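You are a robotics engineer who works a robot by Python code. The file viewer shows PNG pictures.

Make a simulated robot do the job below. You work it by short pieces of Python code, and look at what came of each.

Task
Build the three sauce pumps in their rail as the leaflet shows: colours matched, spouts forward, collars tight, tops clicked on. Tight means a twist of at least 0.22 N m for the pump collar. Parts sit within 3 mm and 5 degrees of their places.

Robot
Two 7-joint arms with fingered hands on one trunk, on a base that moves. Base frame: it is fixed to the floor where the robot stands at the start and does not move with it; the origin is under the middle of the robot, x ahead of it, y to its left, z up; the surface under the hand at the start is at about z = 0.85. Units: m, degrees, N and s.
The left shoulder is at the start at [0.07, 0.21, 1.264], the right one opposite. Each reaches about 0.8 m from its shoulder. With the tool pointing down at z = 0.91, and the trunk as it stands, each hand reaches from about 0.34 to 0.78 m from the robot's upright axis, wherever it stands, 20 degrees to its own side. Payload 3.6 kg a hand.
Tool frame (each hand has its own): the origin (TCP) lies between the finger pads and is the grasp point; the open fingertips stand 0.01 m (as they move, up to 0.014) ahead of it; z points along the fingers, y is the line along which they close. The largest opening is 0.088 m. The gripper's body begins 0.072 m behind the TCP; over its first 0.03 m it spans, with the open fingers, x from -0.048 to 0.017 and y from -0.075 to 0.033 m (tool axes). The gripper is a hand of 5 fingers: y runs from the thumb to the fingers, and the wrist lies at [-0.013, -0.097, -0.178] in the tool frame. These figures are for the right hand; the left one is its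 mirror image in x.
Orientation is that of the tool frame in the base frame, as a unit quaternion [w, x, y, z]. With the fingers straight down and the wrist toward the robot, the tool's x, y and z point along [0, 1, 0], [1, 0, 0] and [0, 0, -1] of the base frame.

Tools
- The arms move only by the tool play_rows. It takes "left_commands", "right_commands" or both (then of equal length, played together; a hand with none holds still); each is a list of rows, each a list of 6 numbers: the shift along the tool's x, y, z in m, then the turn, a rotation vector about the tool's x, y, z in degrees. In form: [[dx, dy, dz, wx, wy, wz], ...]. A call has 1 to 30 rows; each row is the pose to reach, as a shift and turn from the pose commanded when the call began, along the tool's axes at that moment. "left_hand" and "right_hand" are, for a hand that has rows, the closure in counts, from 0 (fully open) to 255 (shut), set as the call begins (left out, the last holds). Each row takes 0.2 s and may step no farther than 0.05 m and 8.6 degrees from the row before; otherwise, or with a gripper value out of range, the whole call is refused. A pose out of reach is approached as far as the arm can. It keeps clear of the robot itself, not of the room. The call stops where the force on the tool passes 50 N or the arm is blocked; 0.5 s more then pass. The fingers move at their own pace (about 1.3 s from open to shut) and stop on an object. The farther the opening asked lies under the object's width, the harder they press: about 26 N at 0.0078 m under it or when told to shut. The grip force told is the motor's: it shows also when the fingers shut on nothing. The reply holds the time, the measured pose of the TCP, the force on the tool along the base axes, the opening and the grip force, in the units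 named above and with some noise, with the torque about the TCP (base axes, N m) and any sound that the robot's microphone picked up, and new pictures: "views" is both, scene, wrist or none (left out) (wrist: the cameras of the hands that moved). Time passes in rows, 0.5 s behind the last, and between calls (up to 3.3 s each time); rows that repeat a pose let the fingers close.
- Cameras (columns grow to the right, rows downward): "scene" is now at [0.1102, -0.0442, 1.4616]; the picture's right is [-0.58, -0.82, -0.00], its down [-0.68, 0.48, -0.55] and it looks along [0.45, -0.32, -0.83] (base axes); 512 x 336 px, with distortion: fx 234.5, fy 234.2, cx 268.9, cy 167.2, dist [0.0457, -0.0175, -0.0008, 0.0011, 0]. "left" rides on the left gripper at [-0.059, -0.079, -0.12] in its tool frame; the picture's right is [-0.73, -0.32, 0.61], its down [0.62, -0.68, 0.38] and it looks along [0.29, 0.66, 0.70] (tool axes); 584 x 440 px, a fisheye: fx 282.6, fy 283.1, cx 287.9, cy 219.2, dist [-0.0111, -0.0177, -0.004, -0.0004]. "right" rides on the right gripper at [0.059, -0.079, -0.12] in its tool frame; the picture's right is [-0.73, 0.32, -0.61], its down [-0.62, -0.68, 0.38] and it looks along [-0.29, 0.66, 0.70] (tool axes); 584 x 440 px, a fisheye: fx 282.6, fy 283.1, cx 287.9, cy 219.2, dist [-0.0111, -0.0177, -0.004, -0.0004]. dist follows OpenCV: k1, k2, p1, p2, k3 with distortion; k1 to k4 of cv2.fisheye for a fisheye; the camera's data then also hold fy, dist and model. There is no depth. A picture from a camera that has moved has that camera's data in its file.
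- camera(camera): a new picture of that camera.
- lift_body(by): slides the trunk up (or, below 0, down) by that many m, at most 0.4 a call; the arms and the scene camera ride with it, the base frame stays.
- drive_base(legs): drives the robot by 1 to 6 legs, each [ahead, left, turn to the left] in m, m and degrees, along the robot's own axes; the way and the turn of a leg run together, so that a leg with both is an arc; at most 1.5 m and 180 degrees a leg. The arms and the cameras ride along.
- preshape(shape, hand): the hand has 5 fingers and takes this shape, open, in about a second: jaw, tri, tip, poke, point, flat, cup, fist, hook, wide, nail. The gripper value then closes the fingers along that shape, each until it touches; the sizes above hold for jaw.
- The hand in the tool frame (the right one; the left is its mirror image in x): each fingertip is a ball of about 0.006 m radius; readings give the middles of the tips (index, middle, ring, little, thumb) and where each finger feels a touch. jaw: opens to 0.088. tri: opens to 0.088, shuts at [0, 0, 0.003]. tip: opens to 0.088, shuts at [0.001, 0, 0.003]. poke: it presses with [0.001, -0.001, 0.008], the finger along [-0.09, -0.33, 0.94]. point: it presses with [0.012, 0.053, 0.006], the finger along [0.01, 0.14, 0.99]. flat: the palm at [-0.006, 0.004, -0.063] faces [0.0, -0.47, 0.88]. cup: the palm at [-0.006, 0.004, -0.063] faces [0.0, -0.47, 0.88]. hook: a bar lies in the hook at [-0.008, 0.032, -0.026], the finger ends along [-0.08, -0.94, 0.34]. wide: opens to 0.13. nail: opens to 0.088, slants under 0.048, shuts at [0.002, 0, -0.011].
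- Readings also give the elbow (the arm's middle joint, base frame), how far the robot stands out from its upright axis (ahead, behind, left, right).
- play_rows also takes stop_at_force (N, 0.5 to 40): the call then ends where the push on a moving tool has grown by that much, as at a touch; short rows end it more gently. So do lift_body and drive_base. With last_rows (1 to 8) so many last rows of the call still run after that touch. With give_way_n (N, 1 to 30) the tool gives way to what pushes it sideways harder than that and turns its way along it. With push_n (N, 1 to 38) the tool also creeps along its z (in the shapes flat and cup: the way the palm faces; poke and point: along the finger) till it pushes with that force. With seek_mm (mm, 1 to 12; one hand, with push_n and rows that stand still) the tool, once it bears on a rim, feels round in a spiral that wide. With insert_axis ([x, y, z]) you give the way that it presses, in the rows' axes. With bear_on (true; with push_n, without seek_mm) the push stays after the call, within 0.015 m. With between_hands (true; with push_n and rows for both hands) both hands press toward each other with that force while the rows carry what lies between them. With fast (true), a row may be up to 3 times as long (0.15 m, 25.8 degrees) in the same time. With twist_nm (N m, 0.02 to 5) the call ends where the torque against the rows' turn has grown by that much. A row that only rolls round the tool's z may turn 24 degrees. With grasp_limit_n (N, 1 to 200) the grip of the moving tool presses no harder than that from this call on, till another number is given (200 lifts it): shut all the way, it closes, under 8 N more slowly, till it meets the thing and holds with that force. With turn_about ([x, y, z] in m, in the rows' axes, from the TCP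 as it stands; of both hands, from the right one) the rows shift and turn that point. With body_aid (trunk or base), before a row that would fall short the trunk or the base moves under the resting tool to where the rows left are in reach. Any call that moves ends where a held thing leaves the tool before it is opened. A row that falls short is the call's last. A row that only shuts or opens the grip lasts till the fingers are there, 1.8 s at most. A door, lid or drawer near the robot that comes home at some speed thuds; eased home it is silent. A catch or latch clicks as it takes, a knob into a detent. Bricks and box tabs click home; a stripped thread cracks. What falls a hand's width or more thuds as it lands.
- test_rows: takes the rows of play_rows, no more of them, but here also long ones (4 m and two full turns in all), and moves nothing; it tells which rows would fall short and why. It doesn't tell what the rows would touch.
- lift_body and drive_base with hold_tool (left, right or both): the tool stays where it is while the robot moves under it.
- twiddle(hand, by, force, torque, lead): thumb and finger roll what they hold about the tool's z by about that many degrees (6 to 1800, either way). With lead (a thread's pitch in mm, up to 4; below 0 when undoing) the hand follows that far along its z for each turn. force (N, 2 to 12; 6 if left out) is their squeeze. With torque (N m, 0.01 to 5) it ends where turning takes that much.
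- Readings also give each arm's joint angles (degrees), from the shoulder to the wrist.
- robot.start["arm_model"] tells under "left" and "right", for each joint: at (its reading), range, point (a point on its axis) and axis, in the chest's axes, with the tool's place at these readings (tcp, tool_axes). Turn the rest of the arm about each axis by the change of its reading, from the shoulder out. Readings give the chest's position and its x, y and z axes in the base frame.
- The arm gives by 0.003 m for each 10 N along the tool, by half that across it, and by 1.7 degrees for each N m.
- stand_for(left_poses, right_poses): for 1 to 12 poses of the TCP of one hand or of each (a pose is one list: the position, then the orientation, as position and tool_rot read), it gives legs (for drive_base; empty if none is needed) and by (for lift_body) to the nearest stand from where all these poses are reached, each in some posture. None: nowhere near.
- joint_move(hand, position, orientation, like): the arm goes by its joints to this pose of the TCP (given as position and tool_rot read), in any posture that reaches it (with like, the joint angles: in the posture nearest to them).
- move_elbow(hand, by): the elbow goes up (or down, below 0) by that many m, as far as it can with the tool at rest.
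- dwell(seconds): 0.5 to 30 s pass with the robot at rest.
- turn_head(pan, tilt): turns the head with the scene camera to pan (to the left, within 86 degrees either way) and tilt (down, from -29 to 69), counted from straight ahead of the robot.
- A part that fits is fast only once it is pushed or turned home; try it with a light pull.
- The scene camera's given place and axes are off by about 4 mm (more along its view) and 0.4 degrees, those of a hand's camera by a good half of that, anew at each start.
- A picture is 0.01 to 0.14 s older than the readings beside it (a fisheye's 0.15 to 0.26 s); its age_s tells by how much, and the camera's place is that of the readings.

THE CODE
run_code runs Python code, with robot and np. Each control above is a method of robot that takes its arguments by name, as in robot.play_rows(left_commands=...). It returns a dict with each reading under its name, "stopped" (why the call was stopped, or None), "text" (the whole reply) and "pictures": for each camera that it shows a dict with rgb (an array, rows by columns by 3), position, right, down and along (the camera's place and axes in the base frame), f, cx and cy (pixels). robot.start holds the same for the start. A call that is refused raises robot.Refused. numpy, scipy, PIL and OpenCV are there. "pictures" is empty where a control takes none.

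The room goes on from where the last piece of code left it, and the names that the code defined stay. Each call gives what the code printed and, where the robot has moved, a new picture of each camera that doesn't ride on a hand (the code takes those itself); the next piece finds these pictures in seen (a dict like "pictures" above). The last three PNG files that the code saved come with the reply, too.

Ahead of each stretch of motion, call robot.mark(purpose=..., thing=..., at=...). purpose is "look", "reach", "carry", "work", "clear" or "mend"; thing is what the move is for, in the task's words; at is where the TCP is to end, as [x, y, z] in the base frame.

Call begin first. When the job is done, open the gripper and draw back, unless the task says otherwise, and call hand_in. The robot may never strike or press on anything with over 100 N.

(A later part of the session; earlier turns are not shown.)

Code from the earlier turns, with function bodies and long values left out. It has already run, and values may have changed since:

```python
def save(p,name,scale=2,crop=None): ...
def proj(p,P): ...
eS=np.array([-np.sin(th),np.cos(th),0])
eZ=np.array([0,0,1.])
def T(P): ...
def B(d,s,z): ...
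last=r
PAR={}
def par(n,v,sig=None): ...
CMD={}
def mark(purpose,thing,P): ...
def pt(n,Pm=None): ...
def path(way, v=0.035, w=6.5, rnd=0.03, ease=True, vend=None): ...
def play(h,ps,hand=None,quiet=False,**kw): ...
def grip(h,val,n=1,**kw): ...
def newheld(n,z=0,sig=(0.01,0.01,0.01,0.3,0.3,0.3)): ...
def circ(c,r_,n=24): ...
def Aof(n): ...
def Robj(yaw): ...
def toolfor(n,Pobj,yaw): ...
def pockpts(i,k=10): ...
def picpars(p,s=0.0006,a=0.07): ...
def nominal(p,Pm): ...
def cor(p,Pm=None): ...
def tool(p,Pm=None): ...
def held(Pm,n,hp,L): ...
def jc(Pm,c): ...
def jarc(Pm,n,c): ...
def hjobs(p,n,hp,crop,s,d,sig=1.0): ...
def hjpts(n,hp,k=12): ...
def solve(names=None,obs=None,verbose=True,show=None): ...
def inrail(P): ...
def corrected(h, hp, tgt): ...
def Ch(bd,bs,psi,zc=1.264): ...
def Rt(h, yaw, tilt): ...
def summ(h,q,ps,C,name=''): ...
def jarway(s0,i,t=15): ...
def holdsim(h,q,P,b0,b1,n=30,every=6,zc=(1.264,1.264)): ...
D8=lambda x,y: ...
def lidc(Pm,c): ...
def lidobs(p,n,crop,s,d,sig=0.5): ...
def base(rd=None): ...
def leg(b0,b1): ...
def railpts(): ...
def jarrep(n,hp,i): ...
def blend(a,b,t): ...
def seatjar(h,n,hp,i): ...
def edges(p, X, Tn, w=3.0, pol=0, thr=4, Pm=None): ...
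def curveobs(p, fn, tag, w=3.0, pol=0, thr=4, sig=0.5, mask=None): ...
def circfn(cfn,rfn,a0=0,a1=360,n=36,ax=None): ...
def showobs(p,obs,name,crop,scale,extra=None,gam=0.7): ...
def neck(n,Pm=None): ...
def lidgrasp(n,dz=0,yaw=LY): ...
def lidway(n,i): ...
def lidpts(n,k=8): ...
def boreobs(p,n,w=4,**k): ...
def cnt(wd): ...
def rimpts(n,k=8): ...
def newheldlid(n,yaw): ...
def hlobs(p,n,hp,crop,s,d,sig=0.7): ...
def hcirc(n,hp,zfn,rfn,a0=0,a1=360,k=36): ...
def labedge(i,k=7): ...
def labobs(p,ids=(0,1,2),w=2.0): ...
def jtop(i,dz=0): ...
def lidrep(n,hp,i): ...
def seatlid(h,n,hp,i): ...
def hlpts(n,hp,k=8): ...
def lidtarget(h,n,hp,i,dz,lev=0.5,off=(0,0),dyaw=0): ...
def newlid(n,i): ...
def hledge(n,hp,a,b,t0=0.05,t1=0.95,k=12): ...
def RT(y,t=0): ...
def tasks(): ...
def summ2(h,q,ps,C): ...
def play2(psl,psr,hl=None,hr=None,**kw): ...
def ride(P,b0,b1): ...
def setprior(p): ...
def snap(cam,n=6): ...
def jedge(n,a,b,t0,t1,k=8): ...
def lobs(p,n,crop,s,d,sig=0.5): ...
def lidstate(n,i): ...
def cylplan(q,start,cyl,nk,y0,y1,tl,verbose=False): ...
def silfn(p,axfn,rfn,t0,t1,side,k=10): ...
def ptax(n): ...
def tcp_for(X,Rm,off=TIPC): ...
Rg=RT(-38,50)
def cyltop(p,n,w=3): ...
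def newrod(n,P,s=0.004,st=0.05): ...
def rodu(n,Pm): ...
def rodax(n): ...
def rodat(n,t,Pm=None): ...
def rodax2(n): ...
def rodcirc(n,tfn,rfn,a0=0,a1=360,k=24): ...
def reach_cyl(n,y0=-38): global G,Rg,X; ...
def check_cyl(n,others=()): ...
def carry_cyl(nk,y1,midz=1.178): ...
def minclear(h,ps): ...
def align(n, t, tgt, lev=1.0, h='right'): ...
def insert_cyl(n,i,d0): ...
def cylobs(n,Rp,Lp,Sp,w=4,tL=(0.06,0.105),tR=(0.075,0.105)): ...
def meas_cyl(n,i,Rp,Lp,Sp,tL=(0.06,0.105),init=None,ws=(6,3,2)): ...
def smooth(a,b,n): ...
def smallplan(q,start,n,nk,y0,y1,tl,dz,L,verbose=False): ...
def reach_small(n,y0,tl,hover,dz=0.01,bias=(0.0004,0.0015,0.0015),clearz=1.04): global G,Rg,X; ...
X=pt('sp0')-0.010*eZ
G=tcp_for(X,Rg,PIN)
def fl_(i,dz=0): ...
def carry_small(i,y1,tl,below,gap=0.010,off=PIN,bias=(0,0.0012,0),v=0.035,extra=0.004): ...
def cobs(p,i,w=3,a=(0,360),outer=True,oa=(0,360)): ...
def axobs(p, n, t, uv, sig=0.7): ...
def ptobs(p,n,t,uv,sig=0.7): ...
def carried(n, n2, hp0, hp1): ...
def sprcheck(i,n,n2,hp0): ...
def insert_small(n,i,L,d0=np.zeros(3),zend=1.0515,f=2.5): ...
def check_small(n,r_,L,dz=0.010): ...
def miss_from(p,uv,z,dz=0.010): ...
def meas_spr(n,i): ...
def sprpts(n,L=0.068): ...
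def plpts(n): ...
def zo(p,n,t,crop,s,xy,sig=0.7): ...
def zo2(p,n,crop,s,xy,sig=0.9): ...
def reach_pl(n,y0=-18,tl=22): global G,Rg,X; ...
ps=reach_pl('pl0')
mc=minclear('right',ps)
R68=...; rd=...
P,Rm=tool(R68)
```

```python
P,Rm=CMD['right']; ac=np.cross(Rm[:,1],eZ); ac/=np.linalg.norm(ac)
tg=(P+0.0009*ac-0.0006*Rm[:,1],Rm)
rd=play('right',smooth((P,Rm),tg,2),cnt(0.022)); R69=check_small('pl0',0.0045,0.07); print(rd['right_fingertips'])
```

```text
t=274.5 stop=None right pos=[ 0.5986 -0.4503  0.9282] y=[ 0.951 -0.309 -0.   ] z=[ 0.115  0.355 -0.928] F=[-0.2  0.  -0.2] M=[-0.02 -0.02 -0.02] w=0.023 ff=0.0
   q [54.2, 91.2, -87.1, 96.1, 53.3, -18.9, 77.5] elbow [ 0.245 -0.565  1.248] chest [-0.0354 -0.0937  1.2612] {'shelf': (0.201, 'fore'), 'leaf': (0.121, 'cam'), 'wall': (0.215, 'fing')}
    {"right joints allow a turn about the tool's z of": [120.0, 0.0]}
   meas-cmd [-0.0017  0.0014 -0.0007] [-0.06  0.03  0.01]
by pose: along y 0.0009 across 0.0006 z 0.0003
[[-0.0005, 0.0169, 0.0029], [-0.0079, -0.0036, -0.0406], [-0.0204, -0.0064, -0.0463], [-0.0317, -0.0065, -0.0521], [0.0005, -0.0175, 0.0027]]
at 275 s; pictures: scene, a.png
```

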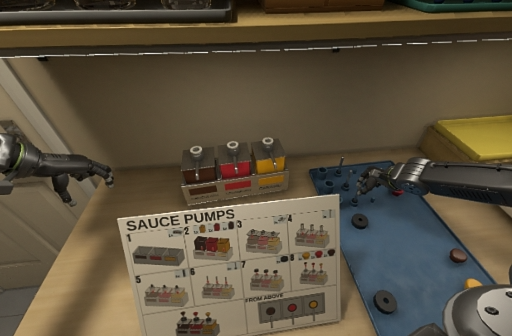

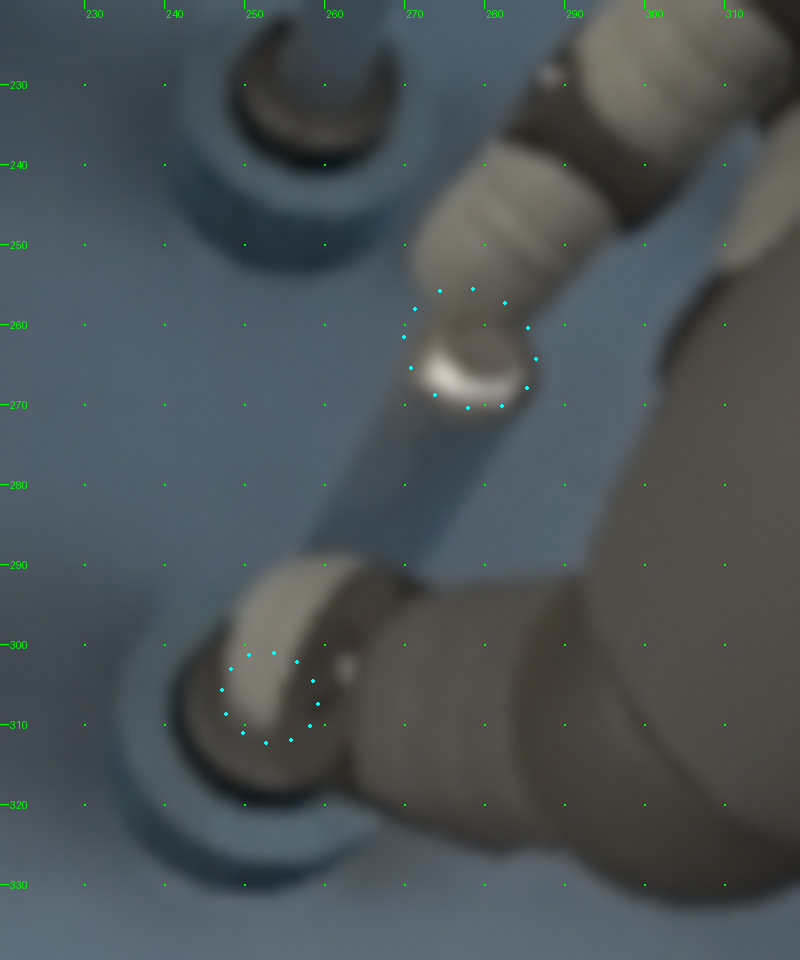

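```python
m=miss_from(R69,(278.7,264.4),0.940,0.013)
P,Rm=CMD['right']; tg=(P+0.0012*ac+0.0002*Rm[:,1],Rm)
rd=play('right',smooth((P,Rm),tg,2)); R70=check_small('pl0',0.0045,0.07); print(rd['right_fingertips'])
```

```text
by picture: along y -0.0001 across 0.0011 z 0.0008
t=275.3 stop=None right pos=[ 0.5987 -0.4521  0.9298] y=[ 0.951 -0.309 -0.001] z=[ 0.114  0.354 -0.928] F=[0.3 0.1 0. ] M=[-0.02  0.01  0.01] w=0.023 ff=0.0
   q [54.1, 91.4, -87.1, 96.0, 53.8, -18.7, 76.8] elbow [ 0.242 -0.564  1.25 ] chest [-0.0354 -0.0937  1.2612] {'shelf': (0.202, 'fore'), 'leaf': (0.122, 'cam'), 'wall': (0.215, 'fing')}
    {"right joints allow a turn about the tool's z of": [120.0, 0.0]}
   meas-cmd [-0.0015  0.0008  0.0009] [-0.14  0.11  0.02]
by pose: along y 0.0001 across -0.0011 z -0.0009
[[-0.0005, 0.0169, 0.0029], [-0.0079, -0.0036, -0.0406], [-0.0204, -0.0064, -0.0463], [-0.0317, -0.0065, -0.0521], [0.0005, -0.0175, 0.0027]]
at 275 s; pictures: scene, a.png
```

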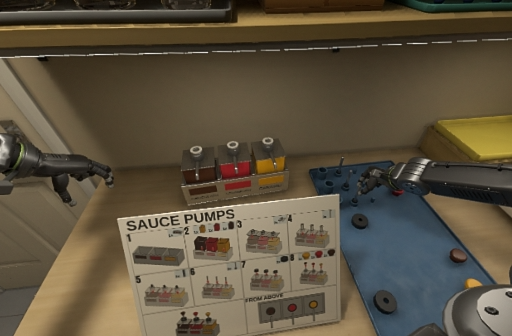

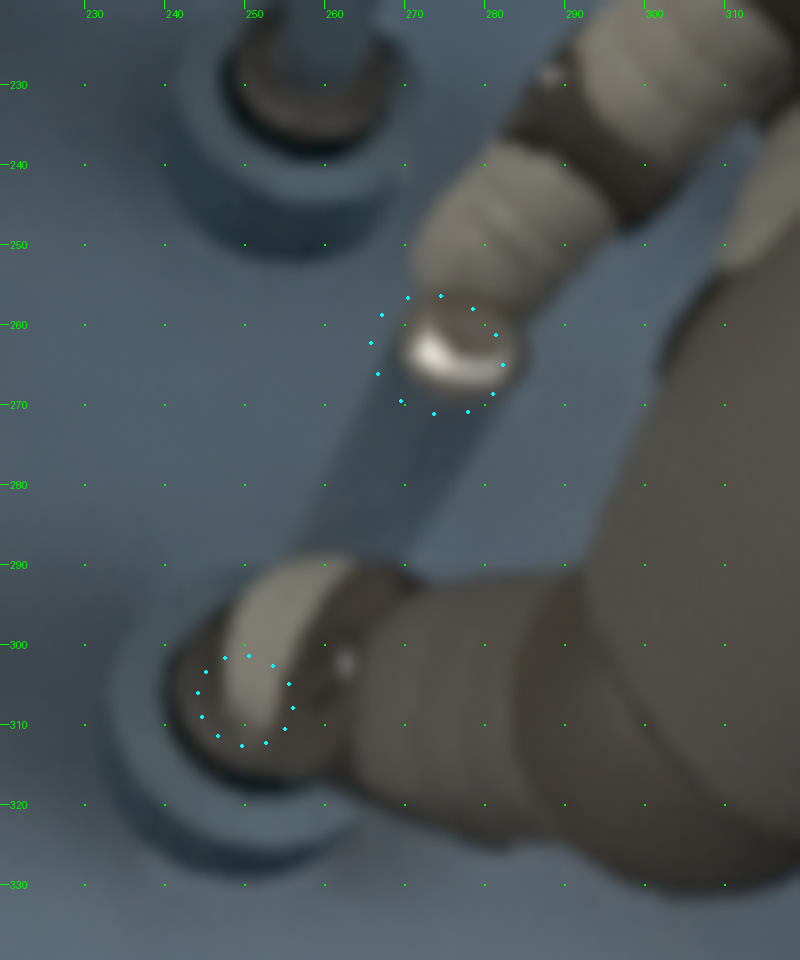

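```python
m=miss_from(R70,(277,262.8),0.940,0.013)
rd=grip('right',255,4,grasp_limit_n=6); print(rd['right_fingertips'])
R71=snap('right'); save(R71,'a.png',8,(220,220,320,340))
ps=carry_small(0,10,22,0.073,gap=0.007,bias=(-0.001,0.0012,0),extra=0.004); mc=minclear('right',ps); print(mc); print([T(p[0]).round(3).tolist() for p in ps])
```

```text
by picture: along y 0.0011 across -0.0 z -0.0004
t=277.1 stop=None right pos=[ 0.5987 -0.4521  0.9296] y=[ 0.951 -0.309 -0.   ] z=[ 0.115  0.355 -0.928] F=[-0.2  0.  -0.4] M=[0.01 0.   0.  ] w=0.0013 ff=6.4
   q [54.1, 91.4, -87.1, 96.0, 53.8, -18.7, 76.8] elbow [ 0.242 -0.564  1.25 ] chest [-0.0353 -0.0937  1.2612] {'shelf': (0.201, 'fore'), 'leaf': (0.122, 'cam'), 'wall': (0.215, 'fing')}
    {'left_mean force': [0.05, -0.07, 0.14], 'right_mean force': [0.08, -0.06, 0.23], 'right_touch': [[-0.0001, 0.0041, 0.0039], None, None, None, [-0.0006, -0.0035, 0.0032]], "right joints allow a turn about the tool's z of": [120.0, 0.0]}
   meas-cmd [-0.0014  0.0008  0.0007] [-0.06  0.03  0.01]
[[0.0005, 0.0077, 0.0038], [-0.0071, -0.0022, -0.0462], [-0.0216, -0.0062, -0.0518], [-0.0314, -0.006, -0.0564], [-0.0005, -0.0093, 0.0023]]
(0.016, np.float64(8.184354049976275e-05), np.float64(15.351063404721941))
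[[0.6, -0.453, 0.932], [0.6, -0.453, 0.938], [0.6, -0.453, 0.946], [0.6, -0.453, 0.954], [0.6, -0.453, 0.97], [0.6, -0.453, 0.997], [0.601, -0.449, 1.029], [0.606, -0.43, 1.051], [0.613, -0.402, 1.068], [0.62, -0.373, 1.084], [0.628, -0.344, 1.1], [0.635, -0.315, 1.116], [0.643, -0.284, 1.124], [0.651, -0.251, 1.125], [0.659, -0.218, 1.125], [0.668, -0.185, 1.125], [0.676, -0.152, 1.125], [0.684, -0.12, 1.125], [0.693, -0.087, 1.125], [0.701, -0.054, 1.125], [0.709, -0.021, 1.125], [0.717, 0.01, 1.123], [0.722, 0.031, 1.122], [0.724, 0.04, 1.121]]
at 277 s; pictures: scene, a.png
```

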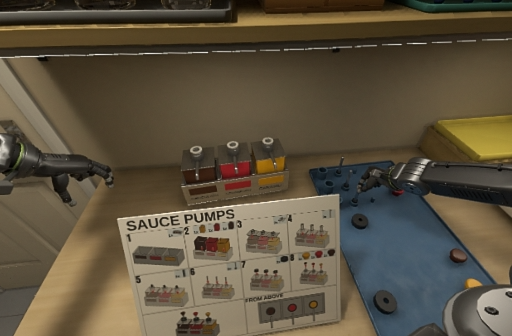

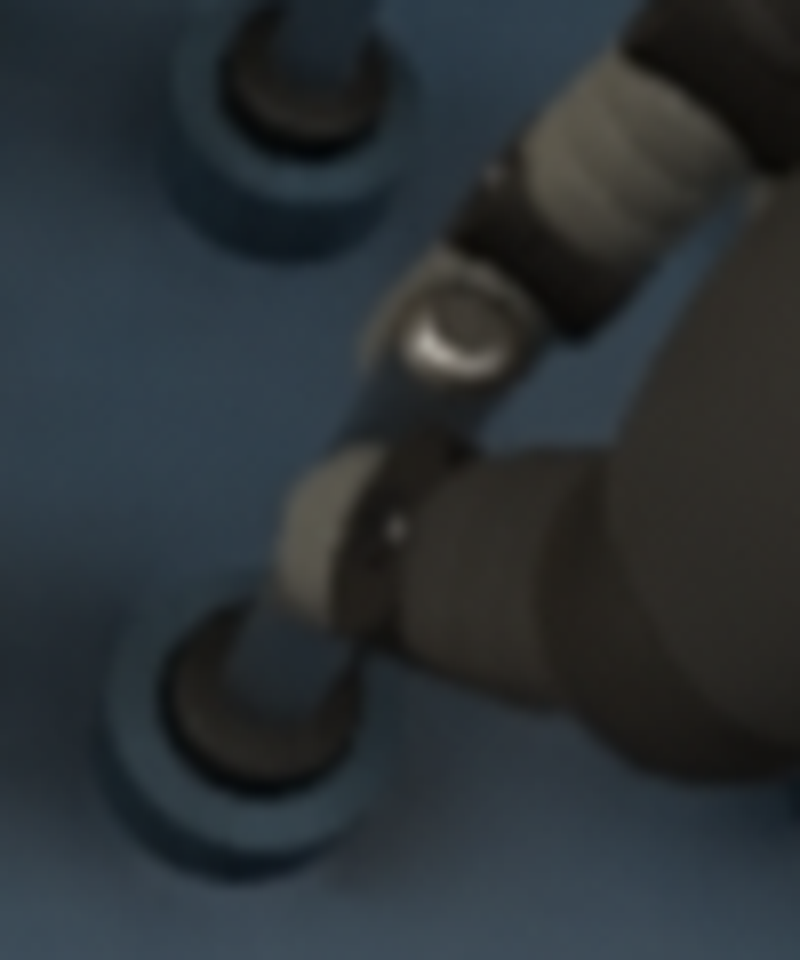

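```python
PL=0.085
def plex(n): return np.vstack([plpts(n),rodcirc(n,lambda Pm:PL,lambda Pm:Pm['pl.rp'],k=14)(PAR)[0]])
def look_pl(n,i,prev=None):
    Rp=snap('right'); Lp=snap('left'); Sp=snap('scene')
    for it in range(2):
        ob=cobs(Rp,i,3,(80,250),oa=(40,250))[-1:]+cobs(Lp,i,1.5,(20,200),oa=(20,200))+labobs(Lp)+labobs(Sp)
        for k in range(3):
            if k!=i: ob+=cobs(Sp,k,1.2)[-1:]+cobs(Lp,k,1.5,(20,200),oa=(20,200))[-1:]
        solve(picpars(Rp)+picpars(Lp)+picpars(Sp),ob,verbose=False)
    P,Rm=tool(Rp)
    if prev: carried(prev[0],n,prev[1],Rp)
    else: newrod(n,P+Rm@np.array([0.0,0,0.003])+0.013*eZ,0.002)
    c=pt('c%d'%i); print('bottom',T(rodat(n,PL)-c)); showpl(n,i,Rp,Lp,Sp,ob); return Rp,Lp,Sp
def showpl(n,i,Rp,Lp,Sp,ob):
    ex=np.vstack([plex(n),circ(pt('c%d'%i),0.01)])
    def box(p,m): uv=proj(cor(p),ex); a=np.maximum(uv.min(0)-m,0); b=uv.max(0)+m; return tuple(int(x) for x in(*a,*b))
    showobs(Rp,ob,'a.png',box(Rp,22),8,ex); showobs(Lp,ob,'b.png',box(Lp,12),11,ex); showobs(Sp,ob,'c.png',box(Sp,8),18,ex)
mark('carry','plunger',fl_(0,0.03)); rd=play('right',ps); print(rd['right_fingertips'])
PAR['pl.r']=0.0042
R72,L72,S72=look_pl('hp0',0)
```

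```text
t=282.5 stop=None right pos=[0.7247 0.0427 1.1194] y=[ 0.986  0.169 -0.002] z=[-0.065  0.369 -0.927] F=[ 0.4 -0.5 -0.5] M=[0.01 0.   0.02] w=0.0012 ff=6.0
   q [84.2, 20.3, -73.1, 56.8, 64.2, -58.7, 52.9] elbow [ 0.439 -0.265  1.245] chest [-0.0343 -0.094   1.2638] {'shelf': (0.035, 'wrist'), 'leaf': (0.068, 'upper'), 'wall': (0.077, 'fing')}
    {'right_touch': [[0.0009, 0.0045, 0.0035], None, None, None, [0.0005, -0.0035, 0.0033]], "right joints allow a turn about the tool's z of": [40.0, -50.0]}
   meas-cmd [ 0.0003  0.0028 -0.0019] [-0.03  0.1  -0.3 ]
[[0.0005, 0.0077, 0.0038], [-0.007, -0.0022, -0.0488], [-0.0208, -0.0044, -0.0543], [-0.0314, -0.0053, -0.0594], [0.0009, -0.0076, 0.0028]]
bottom [0.0016 0.0051 0.0063]
at 282 s; pictures: scene, a.png, b.png, c.png
```

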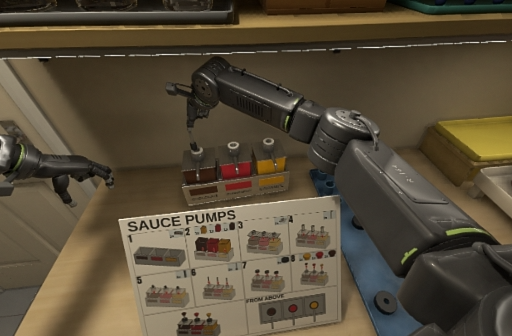

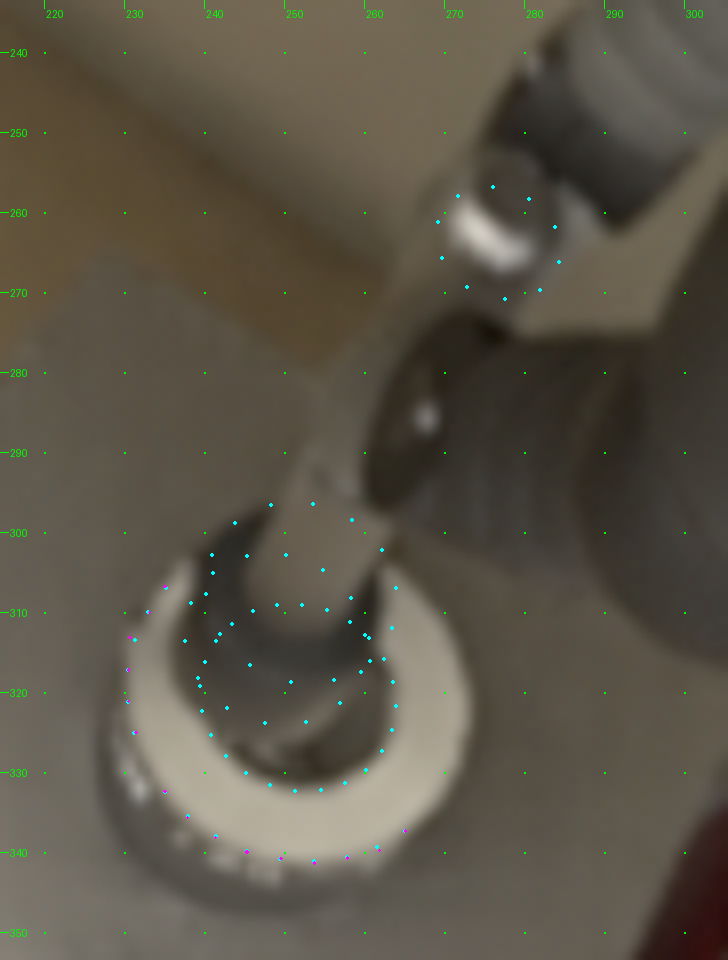

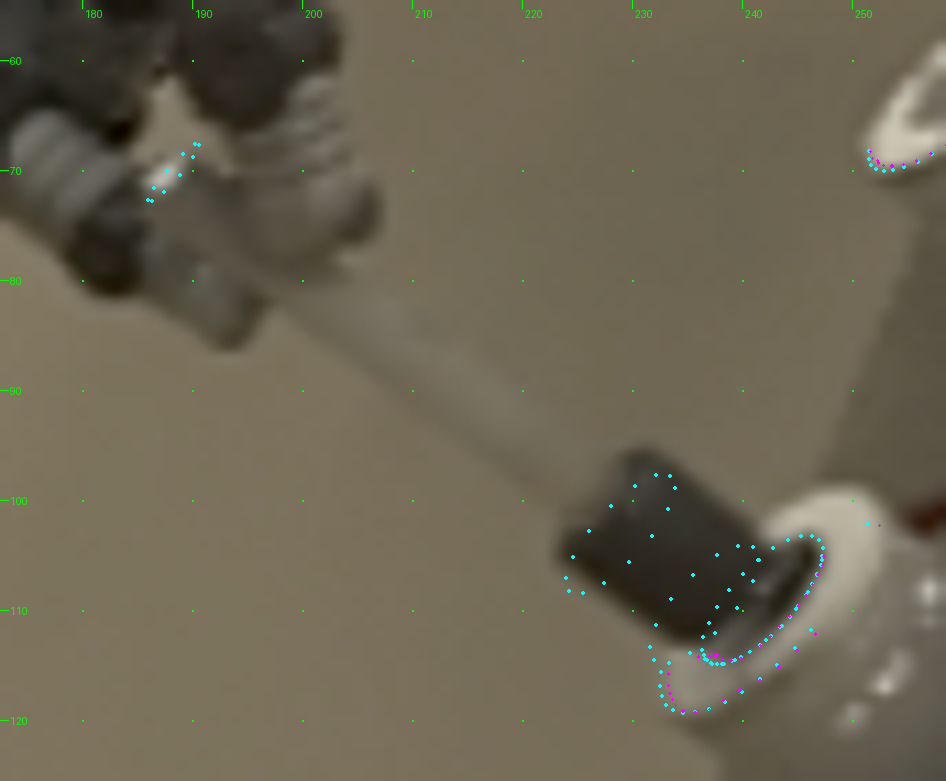

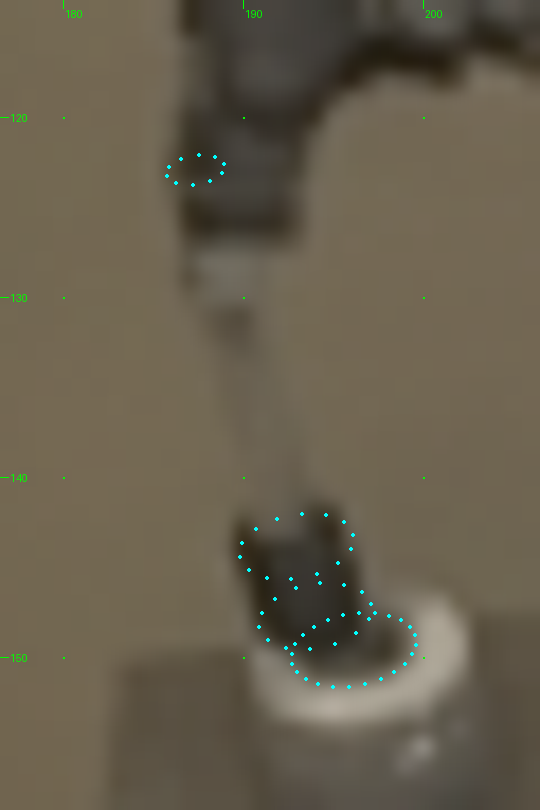

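```python
par('pl.tp',0.068,0.003); par('pl.L',0.088,0.003); par('pl.rp',0.009,0.0005); par('pl.r',0.0042,0.0004)
def plobs(n,Rp,Lp,Sp,w,topuv=None):
    ob=[]; rp=lambda Pm:Pm['pl.rp']
    for sd in(1,-1):
        ob.append(curveobs(Lp,silfn(Lp,rodax(n),rp,0.072,0.083,sd,6),'pis',w=w,pol=0))
        ob.append(curveobs(Sp,silfn(Sp,rodax(n),rp,0.070,0.082,sd,4),'pis',w=w/2,pol=0,sig=0.4))
        ob.append(curveobs(Rp,silfn(Rp,rodax(n),rp,0.069,0.078,sd,4),'pis',w=w,pol=0,thr=8))
        ob.append(curveobs(Rp,silfn(Rp,rodax(n),lambda Pm:Pm['pl.r'],0.055,0.066,sd,4),'rod',w=w,pol=0,sig=0.7))
    if topuv is not None: ob.append(ptobs(Rp,n,0,topuv,1.0))
    return [o for o in ob if len(o[2])]
def fit_pl(n,i,Rp,Lp,Sp,topuv,extra=(),ws=(3,2)):
    ns=[n+'.'+k for k in('d','s','z','td','ts')]
    for k,w in enumerate(ws):
        ob=plobs(n,Rp,Lp,Sp,w,topuv); solve(ns+list(extra),ob,verbose=k==len(ws)-1)
    c=pt('c%d'%i); print('top',T(pt(n)-c),'bottom',T(rodat(n,PL)-c)); showpl(n,i,Rp,Lp,Sp,ob)
PL=0.088
fit_pl('hp0',0,R72,L72,S72,(277.2,260.5),['pl.rp'])
```

```text
L_160:pis=0.14 S_161:pis=0.12 R_159:pis=0.30 R_159:rod=0.66 L_160:pis=0.13 S_161:pis=0.12 R_159:pis=0.31 R_159:rod=0.77 R_159:pt=0.29
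hp0.d=0.7256(1.1); hp0.s=0.0457(0.5); hp0.z=1.1314(1.6); hp0.td=-0.0509(15.3); hp0.ts=-0.0077(7.0); pl.rp=0.0088(0.1)
top [0.0022 0.0059 0.0929] bottom [-0.0023  0.0052  0.005 ]
at 282 s; pictures: a.png, b.png, c.png
```

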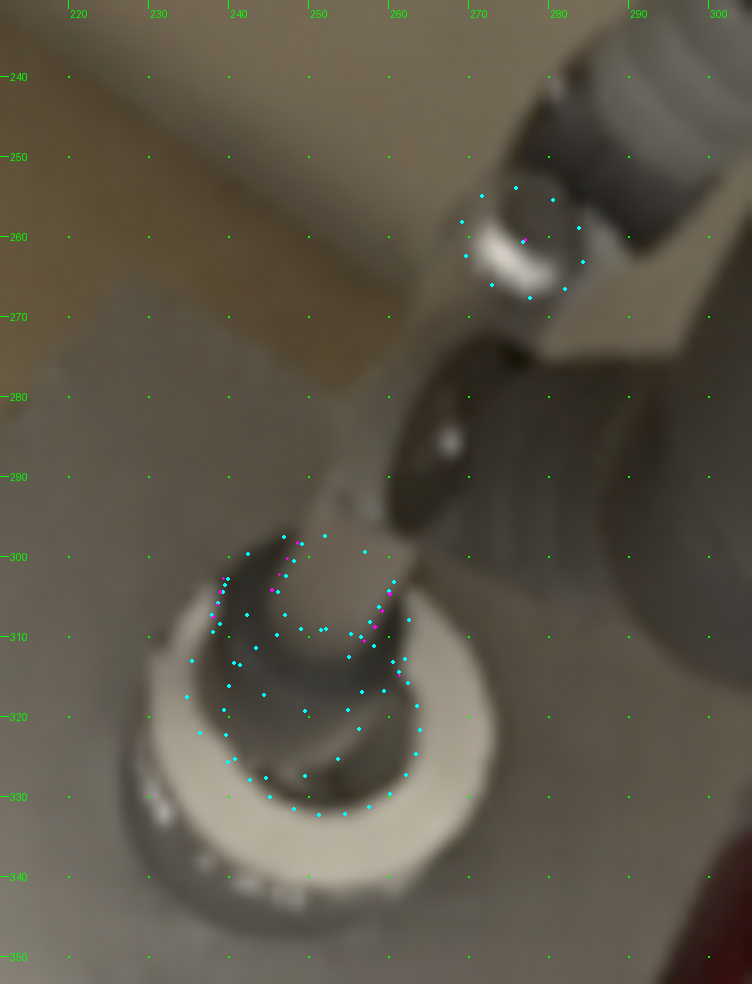

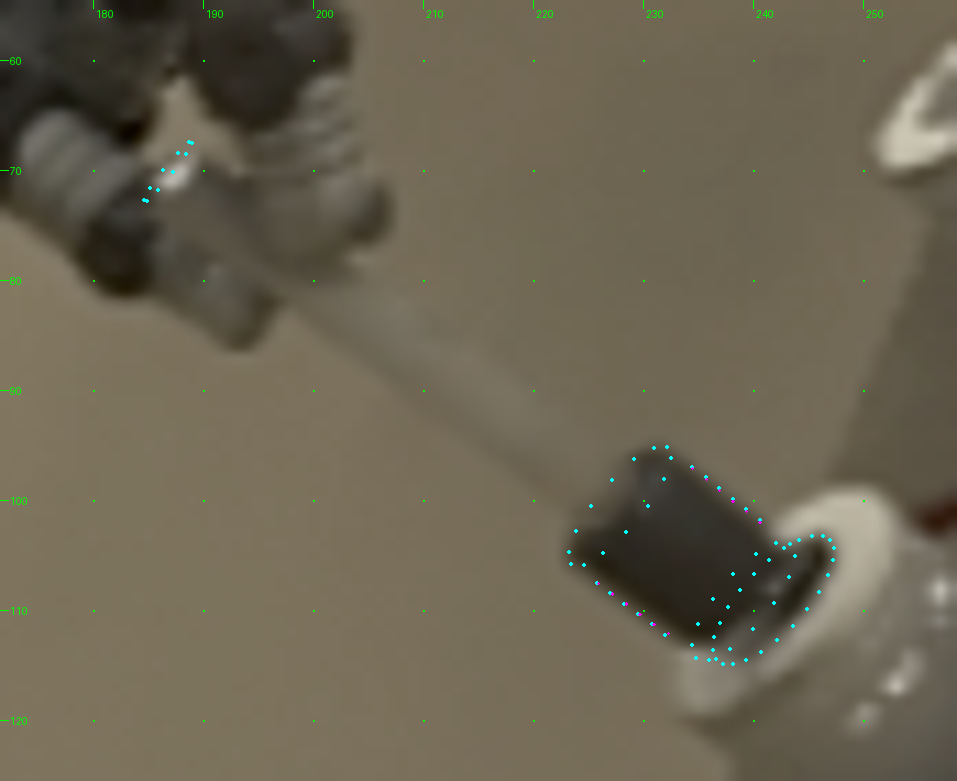

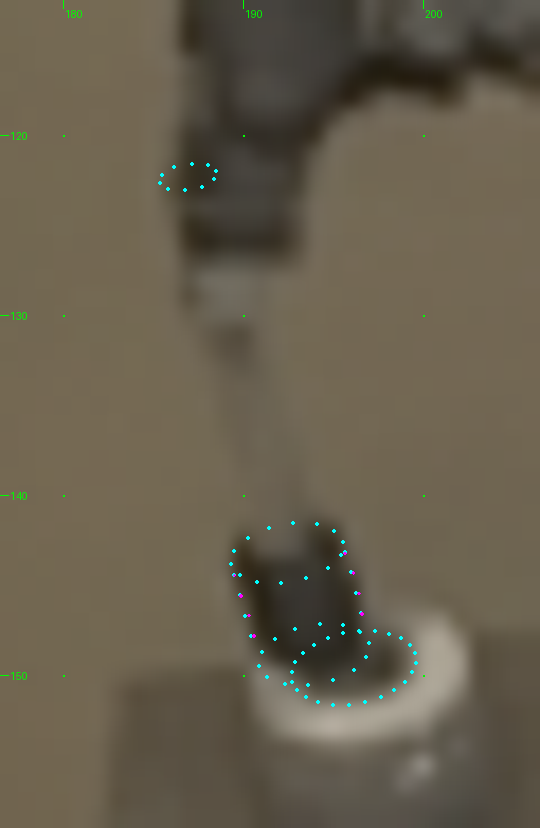

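```python
PL=0.086
tg=align('hp0',PL,pt('c0')+0.0035*eZ+0.0004*eS,lev=0.8); P,Rm=CMD['right']; print(T(tg[0]-P))
rd=play('right',smooth((P,Rm),tg,5)); R73,L73,S73=look_pl('hp0b',0,('hp0',R72))
def prior_tight(n,s=0.0008,st=0.02):
    for k in 'dsz': par(n+'.'+k,PAR[n+'.'+k],s)
    for k in('td','ts'): par(n+'.'+k,PAR[n+'.'+k],st)
prior_tight('hp0b'); fit_pl('hp0b',0,R73,L73,S73,None,ws=(2,1.5))
```

```text
[-0.0009 -0.0053 -0.0035]
t=284.5 stop=None right pos=[0.7236 0.0358 1.117 ] y=[0.985 0.168 0.038] z=[-0.027  0.37  -0.929] F=[ 0.1 -0.2 -0.3] M=[ 0.01  0.   -0.02] w=0.0012 ff=6.2
   q [83.2, 23.0, -73.6, 61.5, 61.5, -57.5, 55.4] elbow [ 0.437 -0.278  1.237] chest [-0.0343 -0.0941  1.2638] {'shelf': (0.042, 'wrist'), 'leaf': (0.063, 'upper'), 'wall': (0.079, 'fing')}
    {'right_touch': [[0.0015, 0.0055, 0.0043], None, None, None, [0.0004, -0.0044, 0.0031]], "right joints allow a turn about the tool's z of": [50.0, -60.0]}
   meas-cmd [ 0.0001  0.0012 -0.0008] [-0.3   0.14 -0.33]
bottom [-0.0006 -0.002   0.005 ]
L_163:pis=0.21 S_164:pis=0.07 R_162:pis=0.10 R_162:rod=0.73 L_163:pis=0.20 S_164:pis=0.23 R_162:pis=0.61 R_162:rod=0.56
hp0b.d=0.7238(0.7); hp0b.s=0.0384(0.6); hp0b.z=1.1294(0.8); hp0b.td=-0.0126(9.7); hp0b.ts=-0.0125(8.6)
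top [ 0.0003 -0.0015  0.091 ] bottom [-0.0008 -0.0025  0.005 ]
at 285 s; pictures: scene, a.png, b.png, c.png
```

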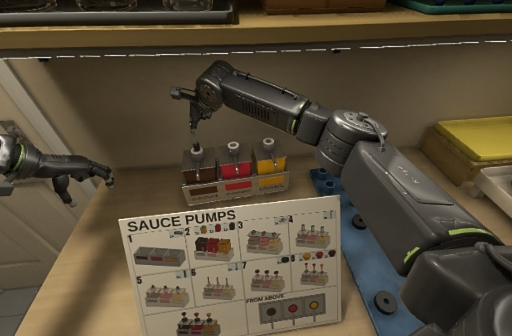

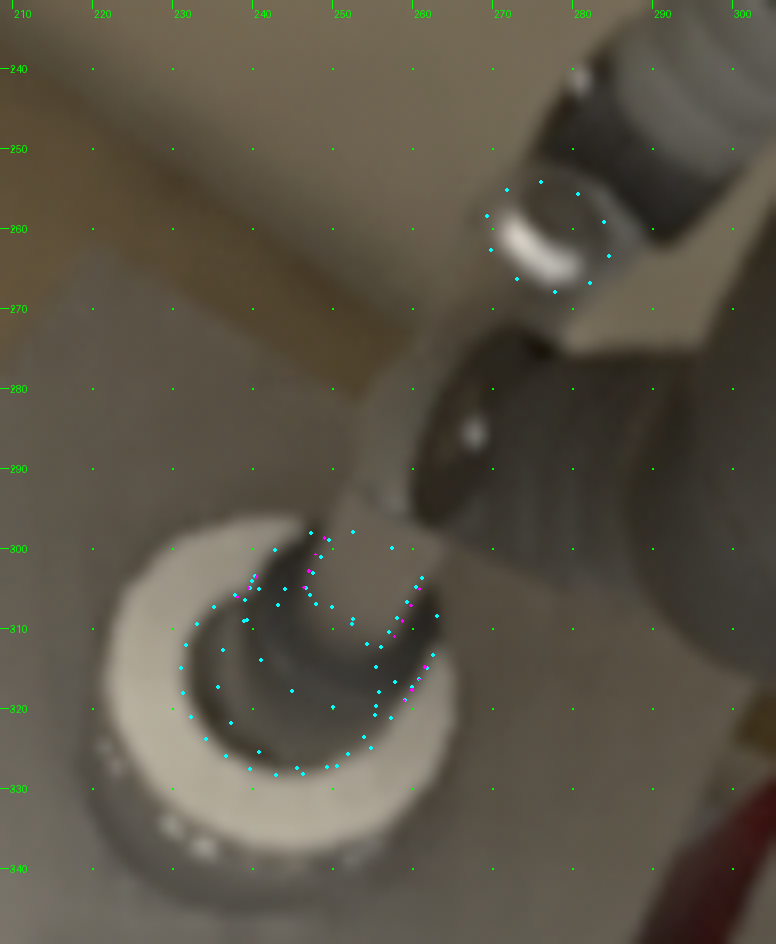

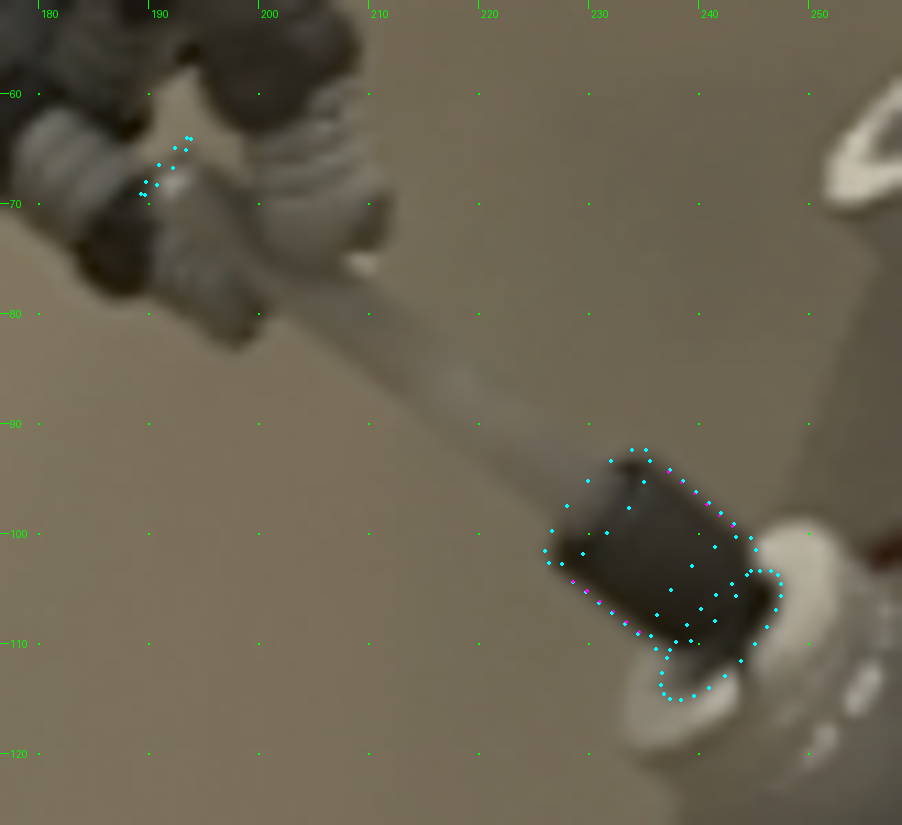

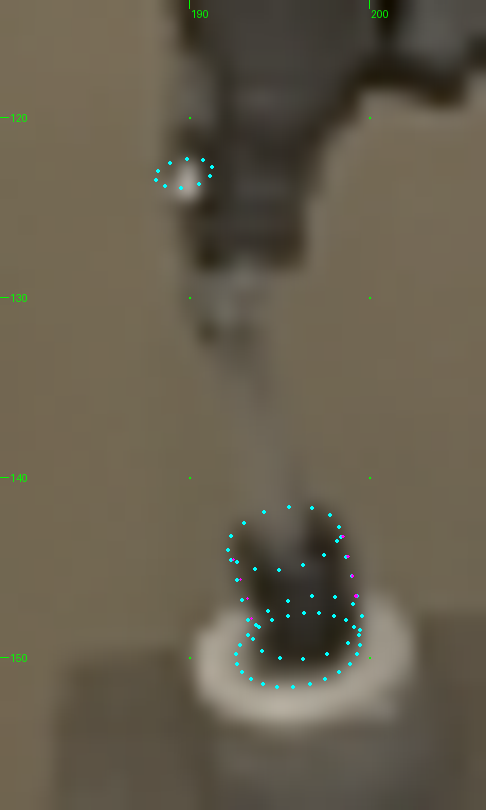

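```python
P,Rm=CMD['right']; tg=(P+B(0.0005,0.0016,-0.0008),Rm)
rd=play('right',smooth((P,Rm),tg,3)); R74,L74,S74=look_pl('hp0c',0,('hp0b',R73))
prior_tight('hp0c'); fit_pl('hp0c',0,R74,L74,S74,None,ws=(2,1.5))
```

```text
t=285.2 stop=None right pos=[0.7239 0.0362 1.1173] y=[0.985 0.168 0.038] z=[-0.027  0.37  -0.929] F=[-0.5  0.2  0.1] M=[ 0.01  0.   -0.03] w=0.0012 ff=6.0
   q [83.2, 22.9, -73.6, 61.3, 61.6, -57.5, 55.3] elbow [ 0.437 -0.278  1.237] chest [-0.0343 -0.094   1.2638] {'shelf': (0.042, 'wrist'), 'leaf': (0.063, 'upper'), 'wall': (0.079, 'fing')}
    {'right_touch': [[0.0016, 0.0052, 0.0042], None, None, None, [0.0014, -0.0044, 0.0032]], "right joints allow a turn about the tool's z of": [50.0, -60.0]}
   meas-cmd [-0.0002  0.0001  0.0003] [-0.3   0.14 -0.33]
bottom [-0.0005 -0.0025  0.0052]
L_166:pis=0.25 S_167:pis=0.06 R_165:pis=0.08 R_165:rod=0.74 L_166:pis=0.23 S_167:pis=0.19 R_165:pis=0.22 R_165:rod=0.58
hp0c.d=0.7240(0.7); hp0c.s=0.0384(0.6); hp0c.z=1.1297(0.8); hp0c.td=-0.0095(9.7); hp0c.ts=-0.0103(8.5)
top [ 0.0006 -0.0014  0.0912] bottom [-0.0002 -0.0023  0.0052]
at 285 s; pictures: scene, a.png, b.png, c.png
```

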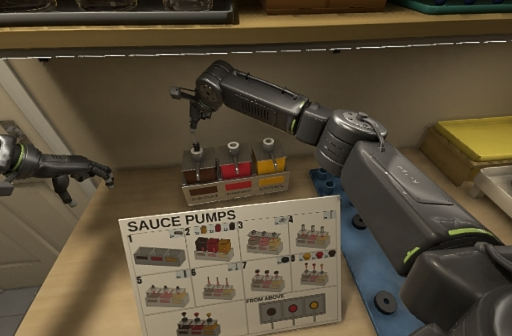

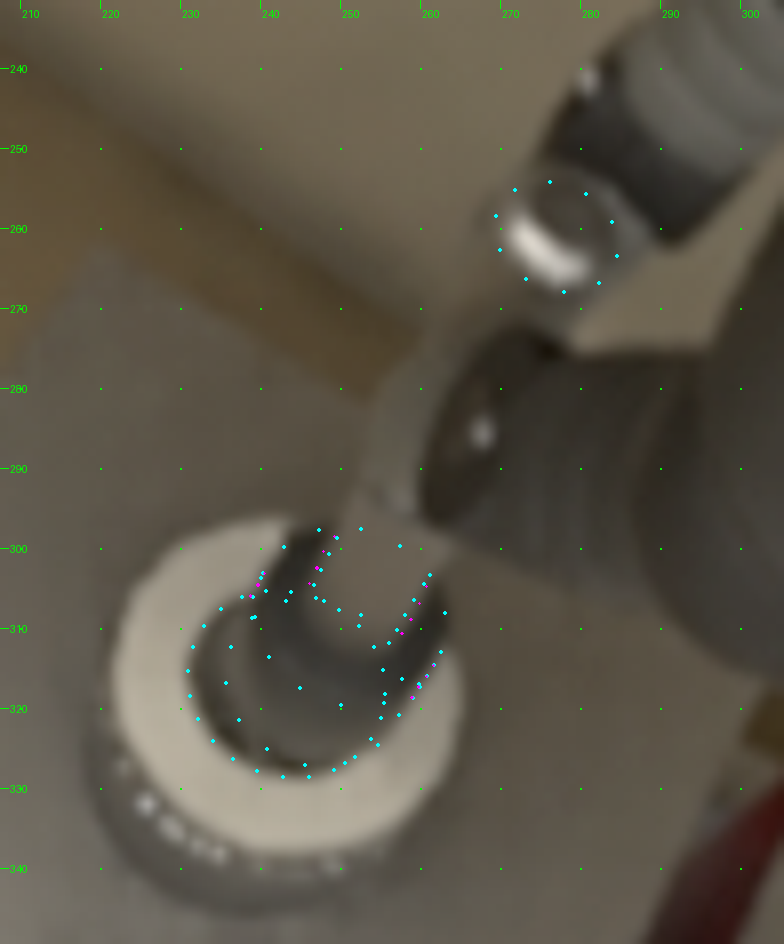

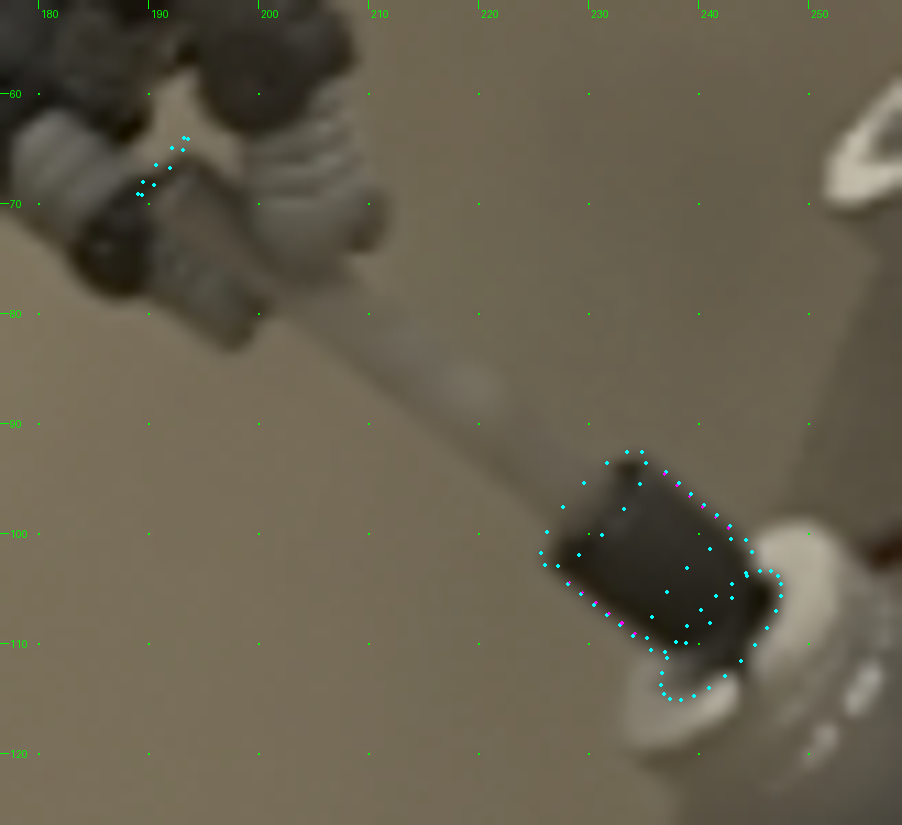

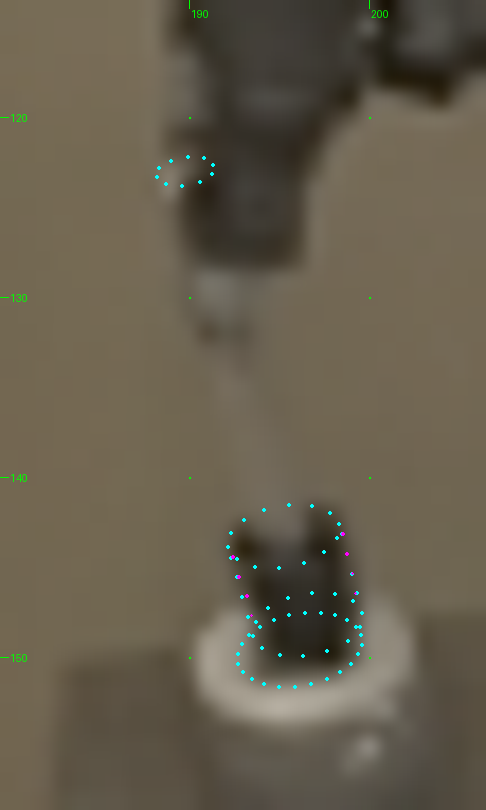

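```python
P,Rm=CMD['right']; tg=(P+B(0.0,0.0018,-0.0012),Rm)
rd=play('right',smooth((P,Rm),tg,3)); R75,L75,S75=look_pl('hp0d',0,('hp0c',R74))
prior_tight('hp0d'); fit_pl('hp0d',0,R75,L75,S75,None,ws=(2,1.5))
```

```text
t=286.2 stop=None right pos=[0.7233 0.0381 1.1152] y=[0.985 0.168 0.038] z=[-0.027  0.37  -0.929] F=[-0.5 -0.8 -0.7] M=[-0.05  0.01  0.04] w=0.0012 ff=6.2
   q [83.1, 22.4, -73.6, 60.8, 61.4, -57.3, 55.3] elbow [ 0.44  -0.276  1.238] chest [-0.0342 -0.0939  1.2638] {'shelf': (0.043, 'wrist'), 'leaf': (0.062, 'upper'), 'wall': (0.079, 'fing')}
    {'right_touch': [[0.0008, 0.0047, 0.0036], None, None, None, [0.0008, -0.0042, 0.003]], "right joints allow a turn about the tool's z of": [50.0, -60.0]}
   meas-cmd [-0.0008  0.0002 -0.0006] [-0.3   0.14 -0.33]
bottom [0.0006 0.     0.0031]
L_169:pis=0.24 S_170:pis=0.13 R_168:pis=0.10 R_168:rod=0.69 L_169:pis=0.23 S_170:pis=0.11 R_168:pis=0.14 R_168:rod=0.46
hp0d.d=0.7246(0.7); hp0d.s=0.0406(0.6); hp0d.z=1.1275(0.8); hp0d.td=-0.0086(9.6); hp0d.ts=-0.0077(8.3)
top [0.0011 0.0008 0.0891] bottom [0.0004 0.0001 0.0031]
at 286 s; pictures: scene, a.png, b.png, c.png
```

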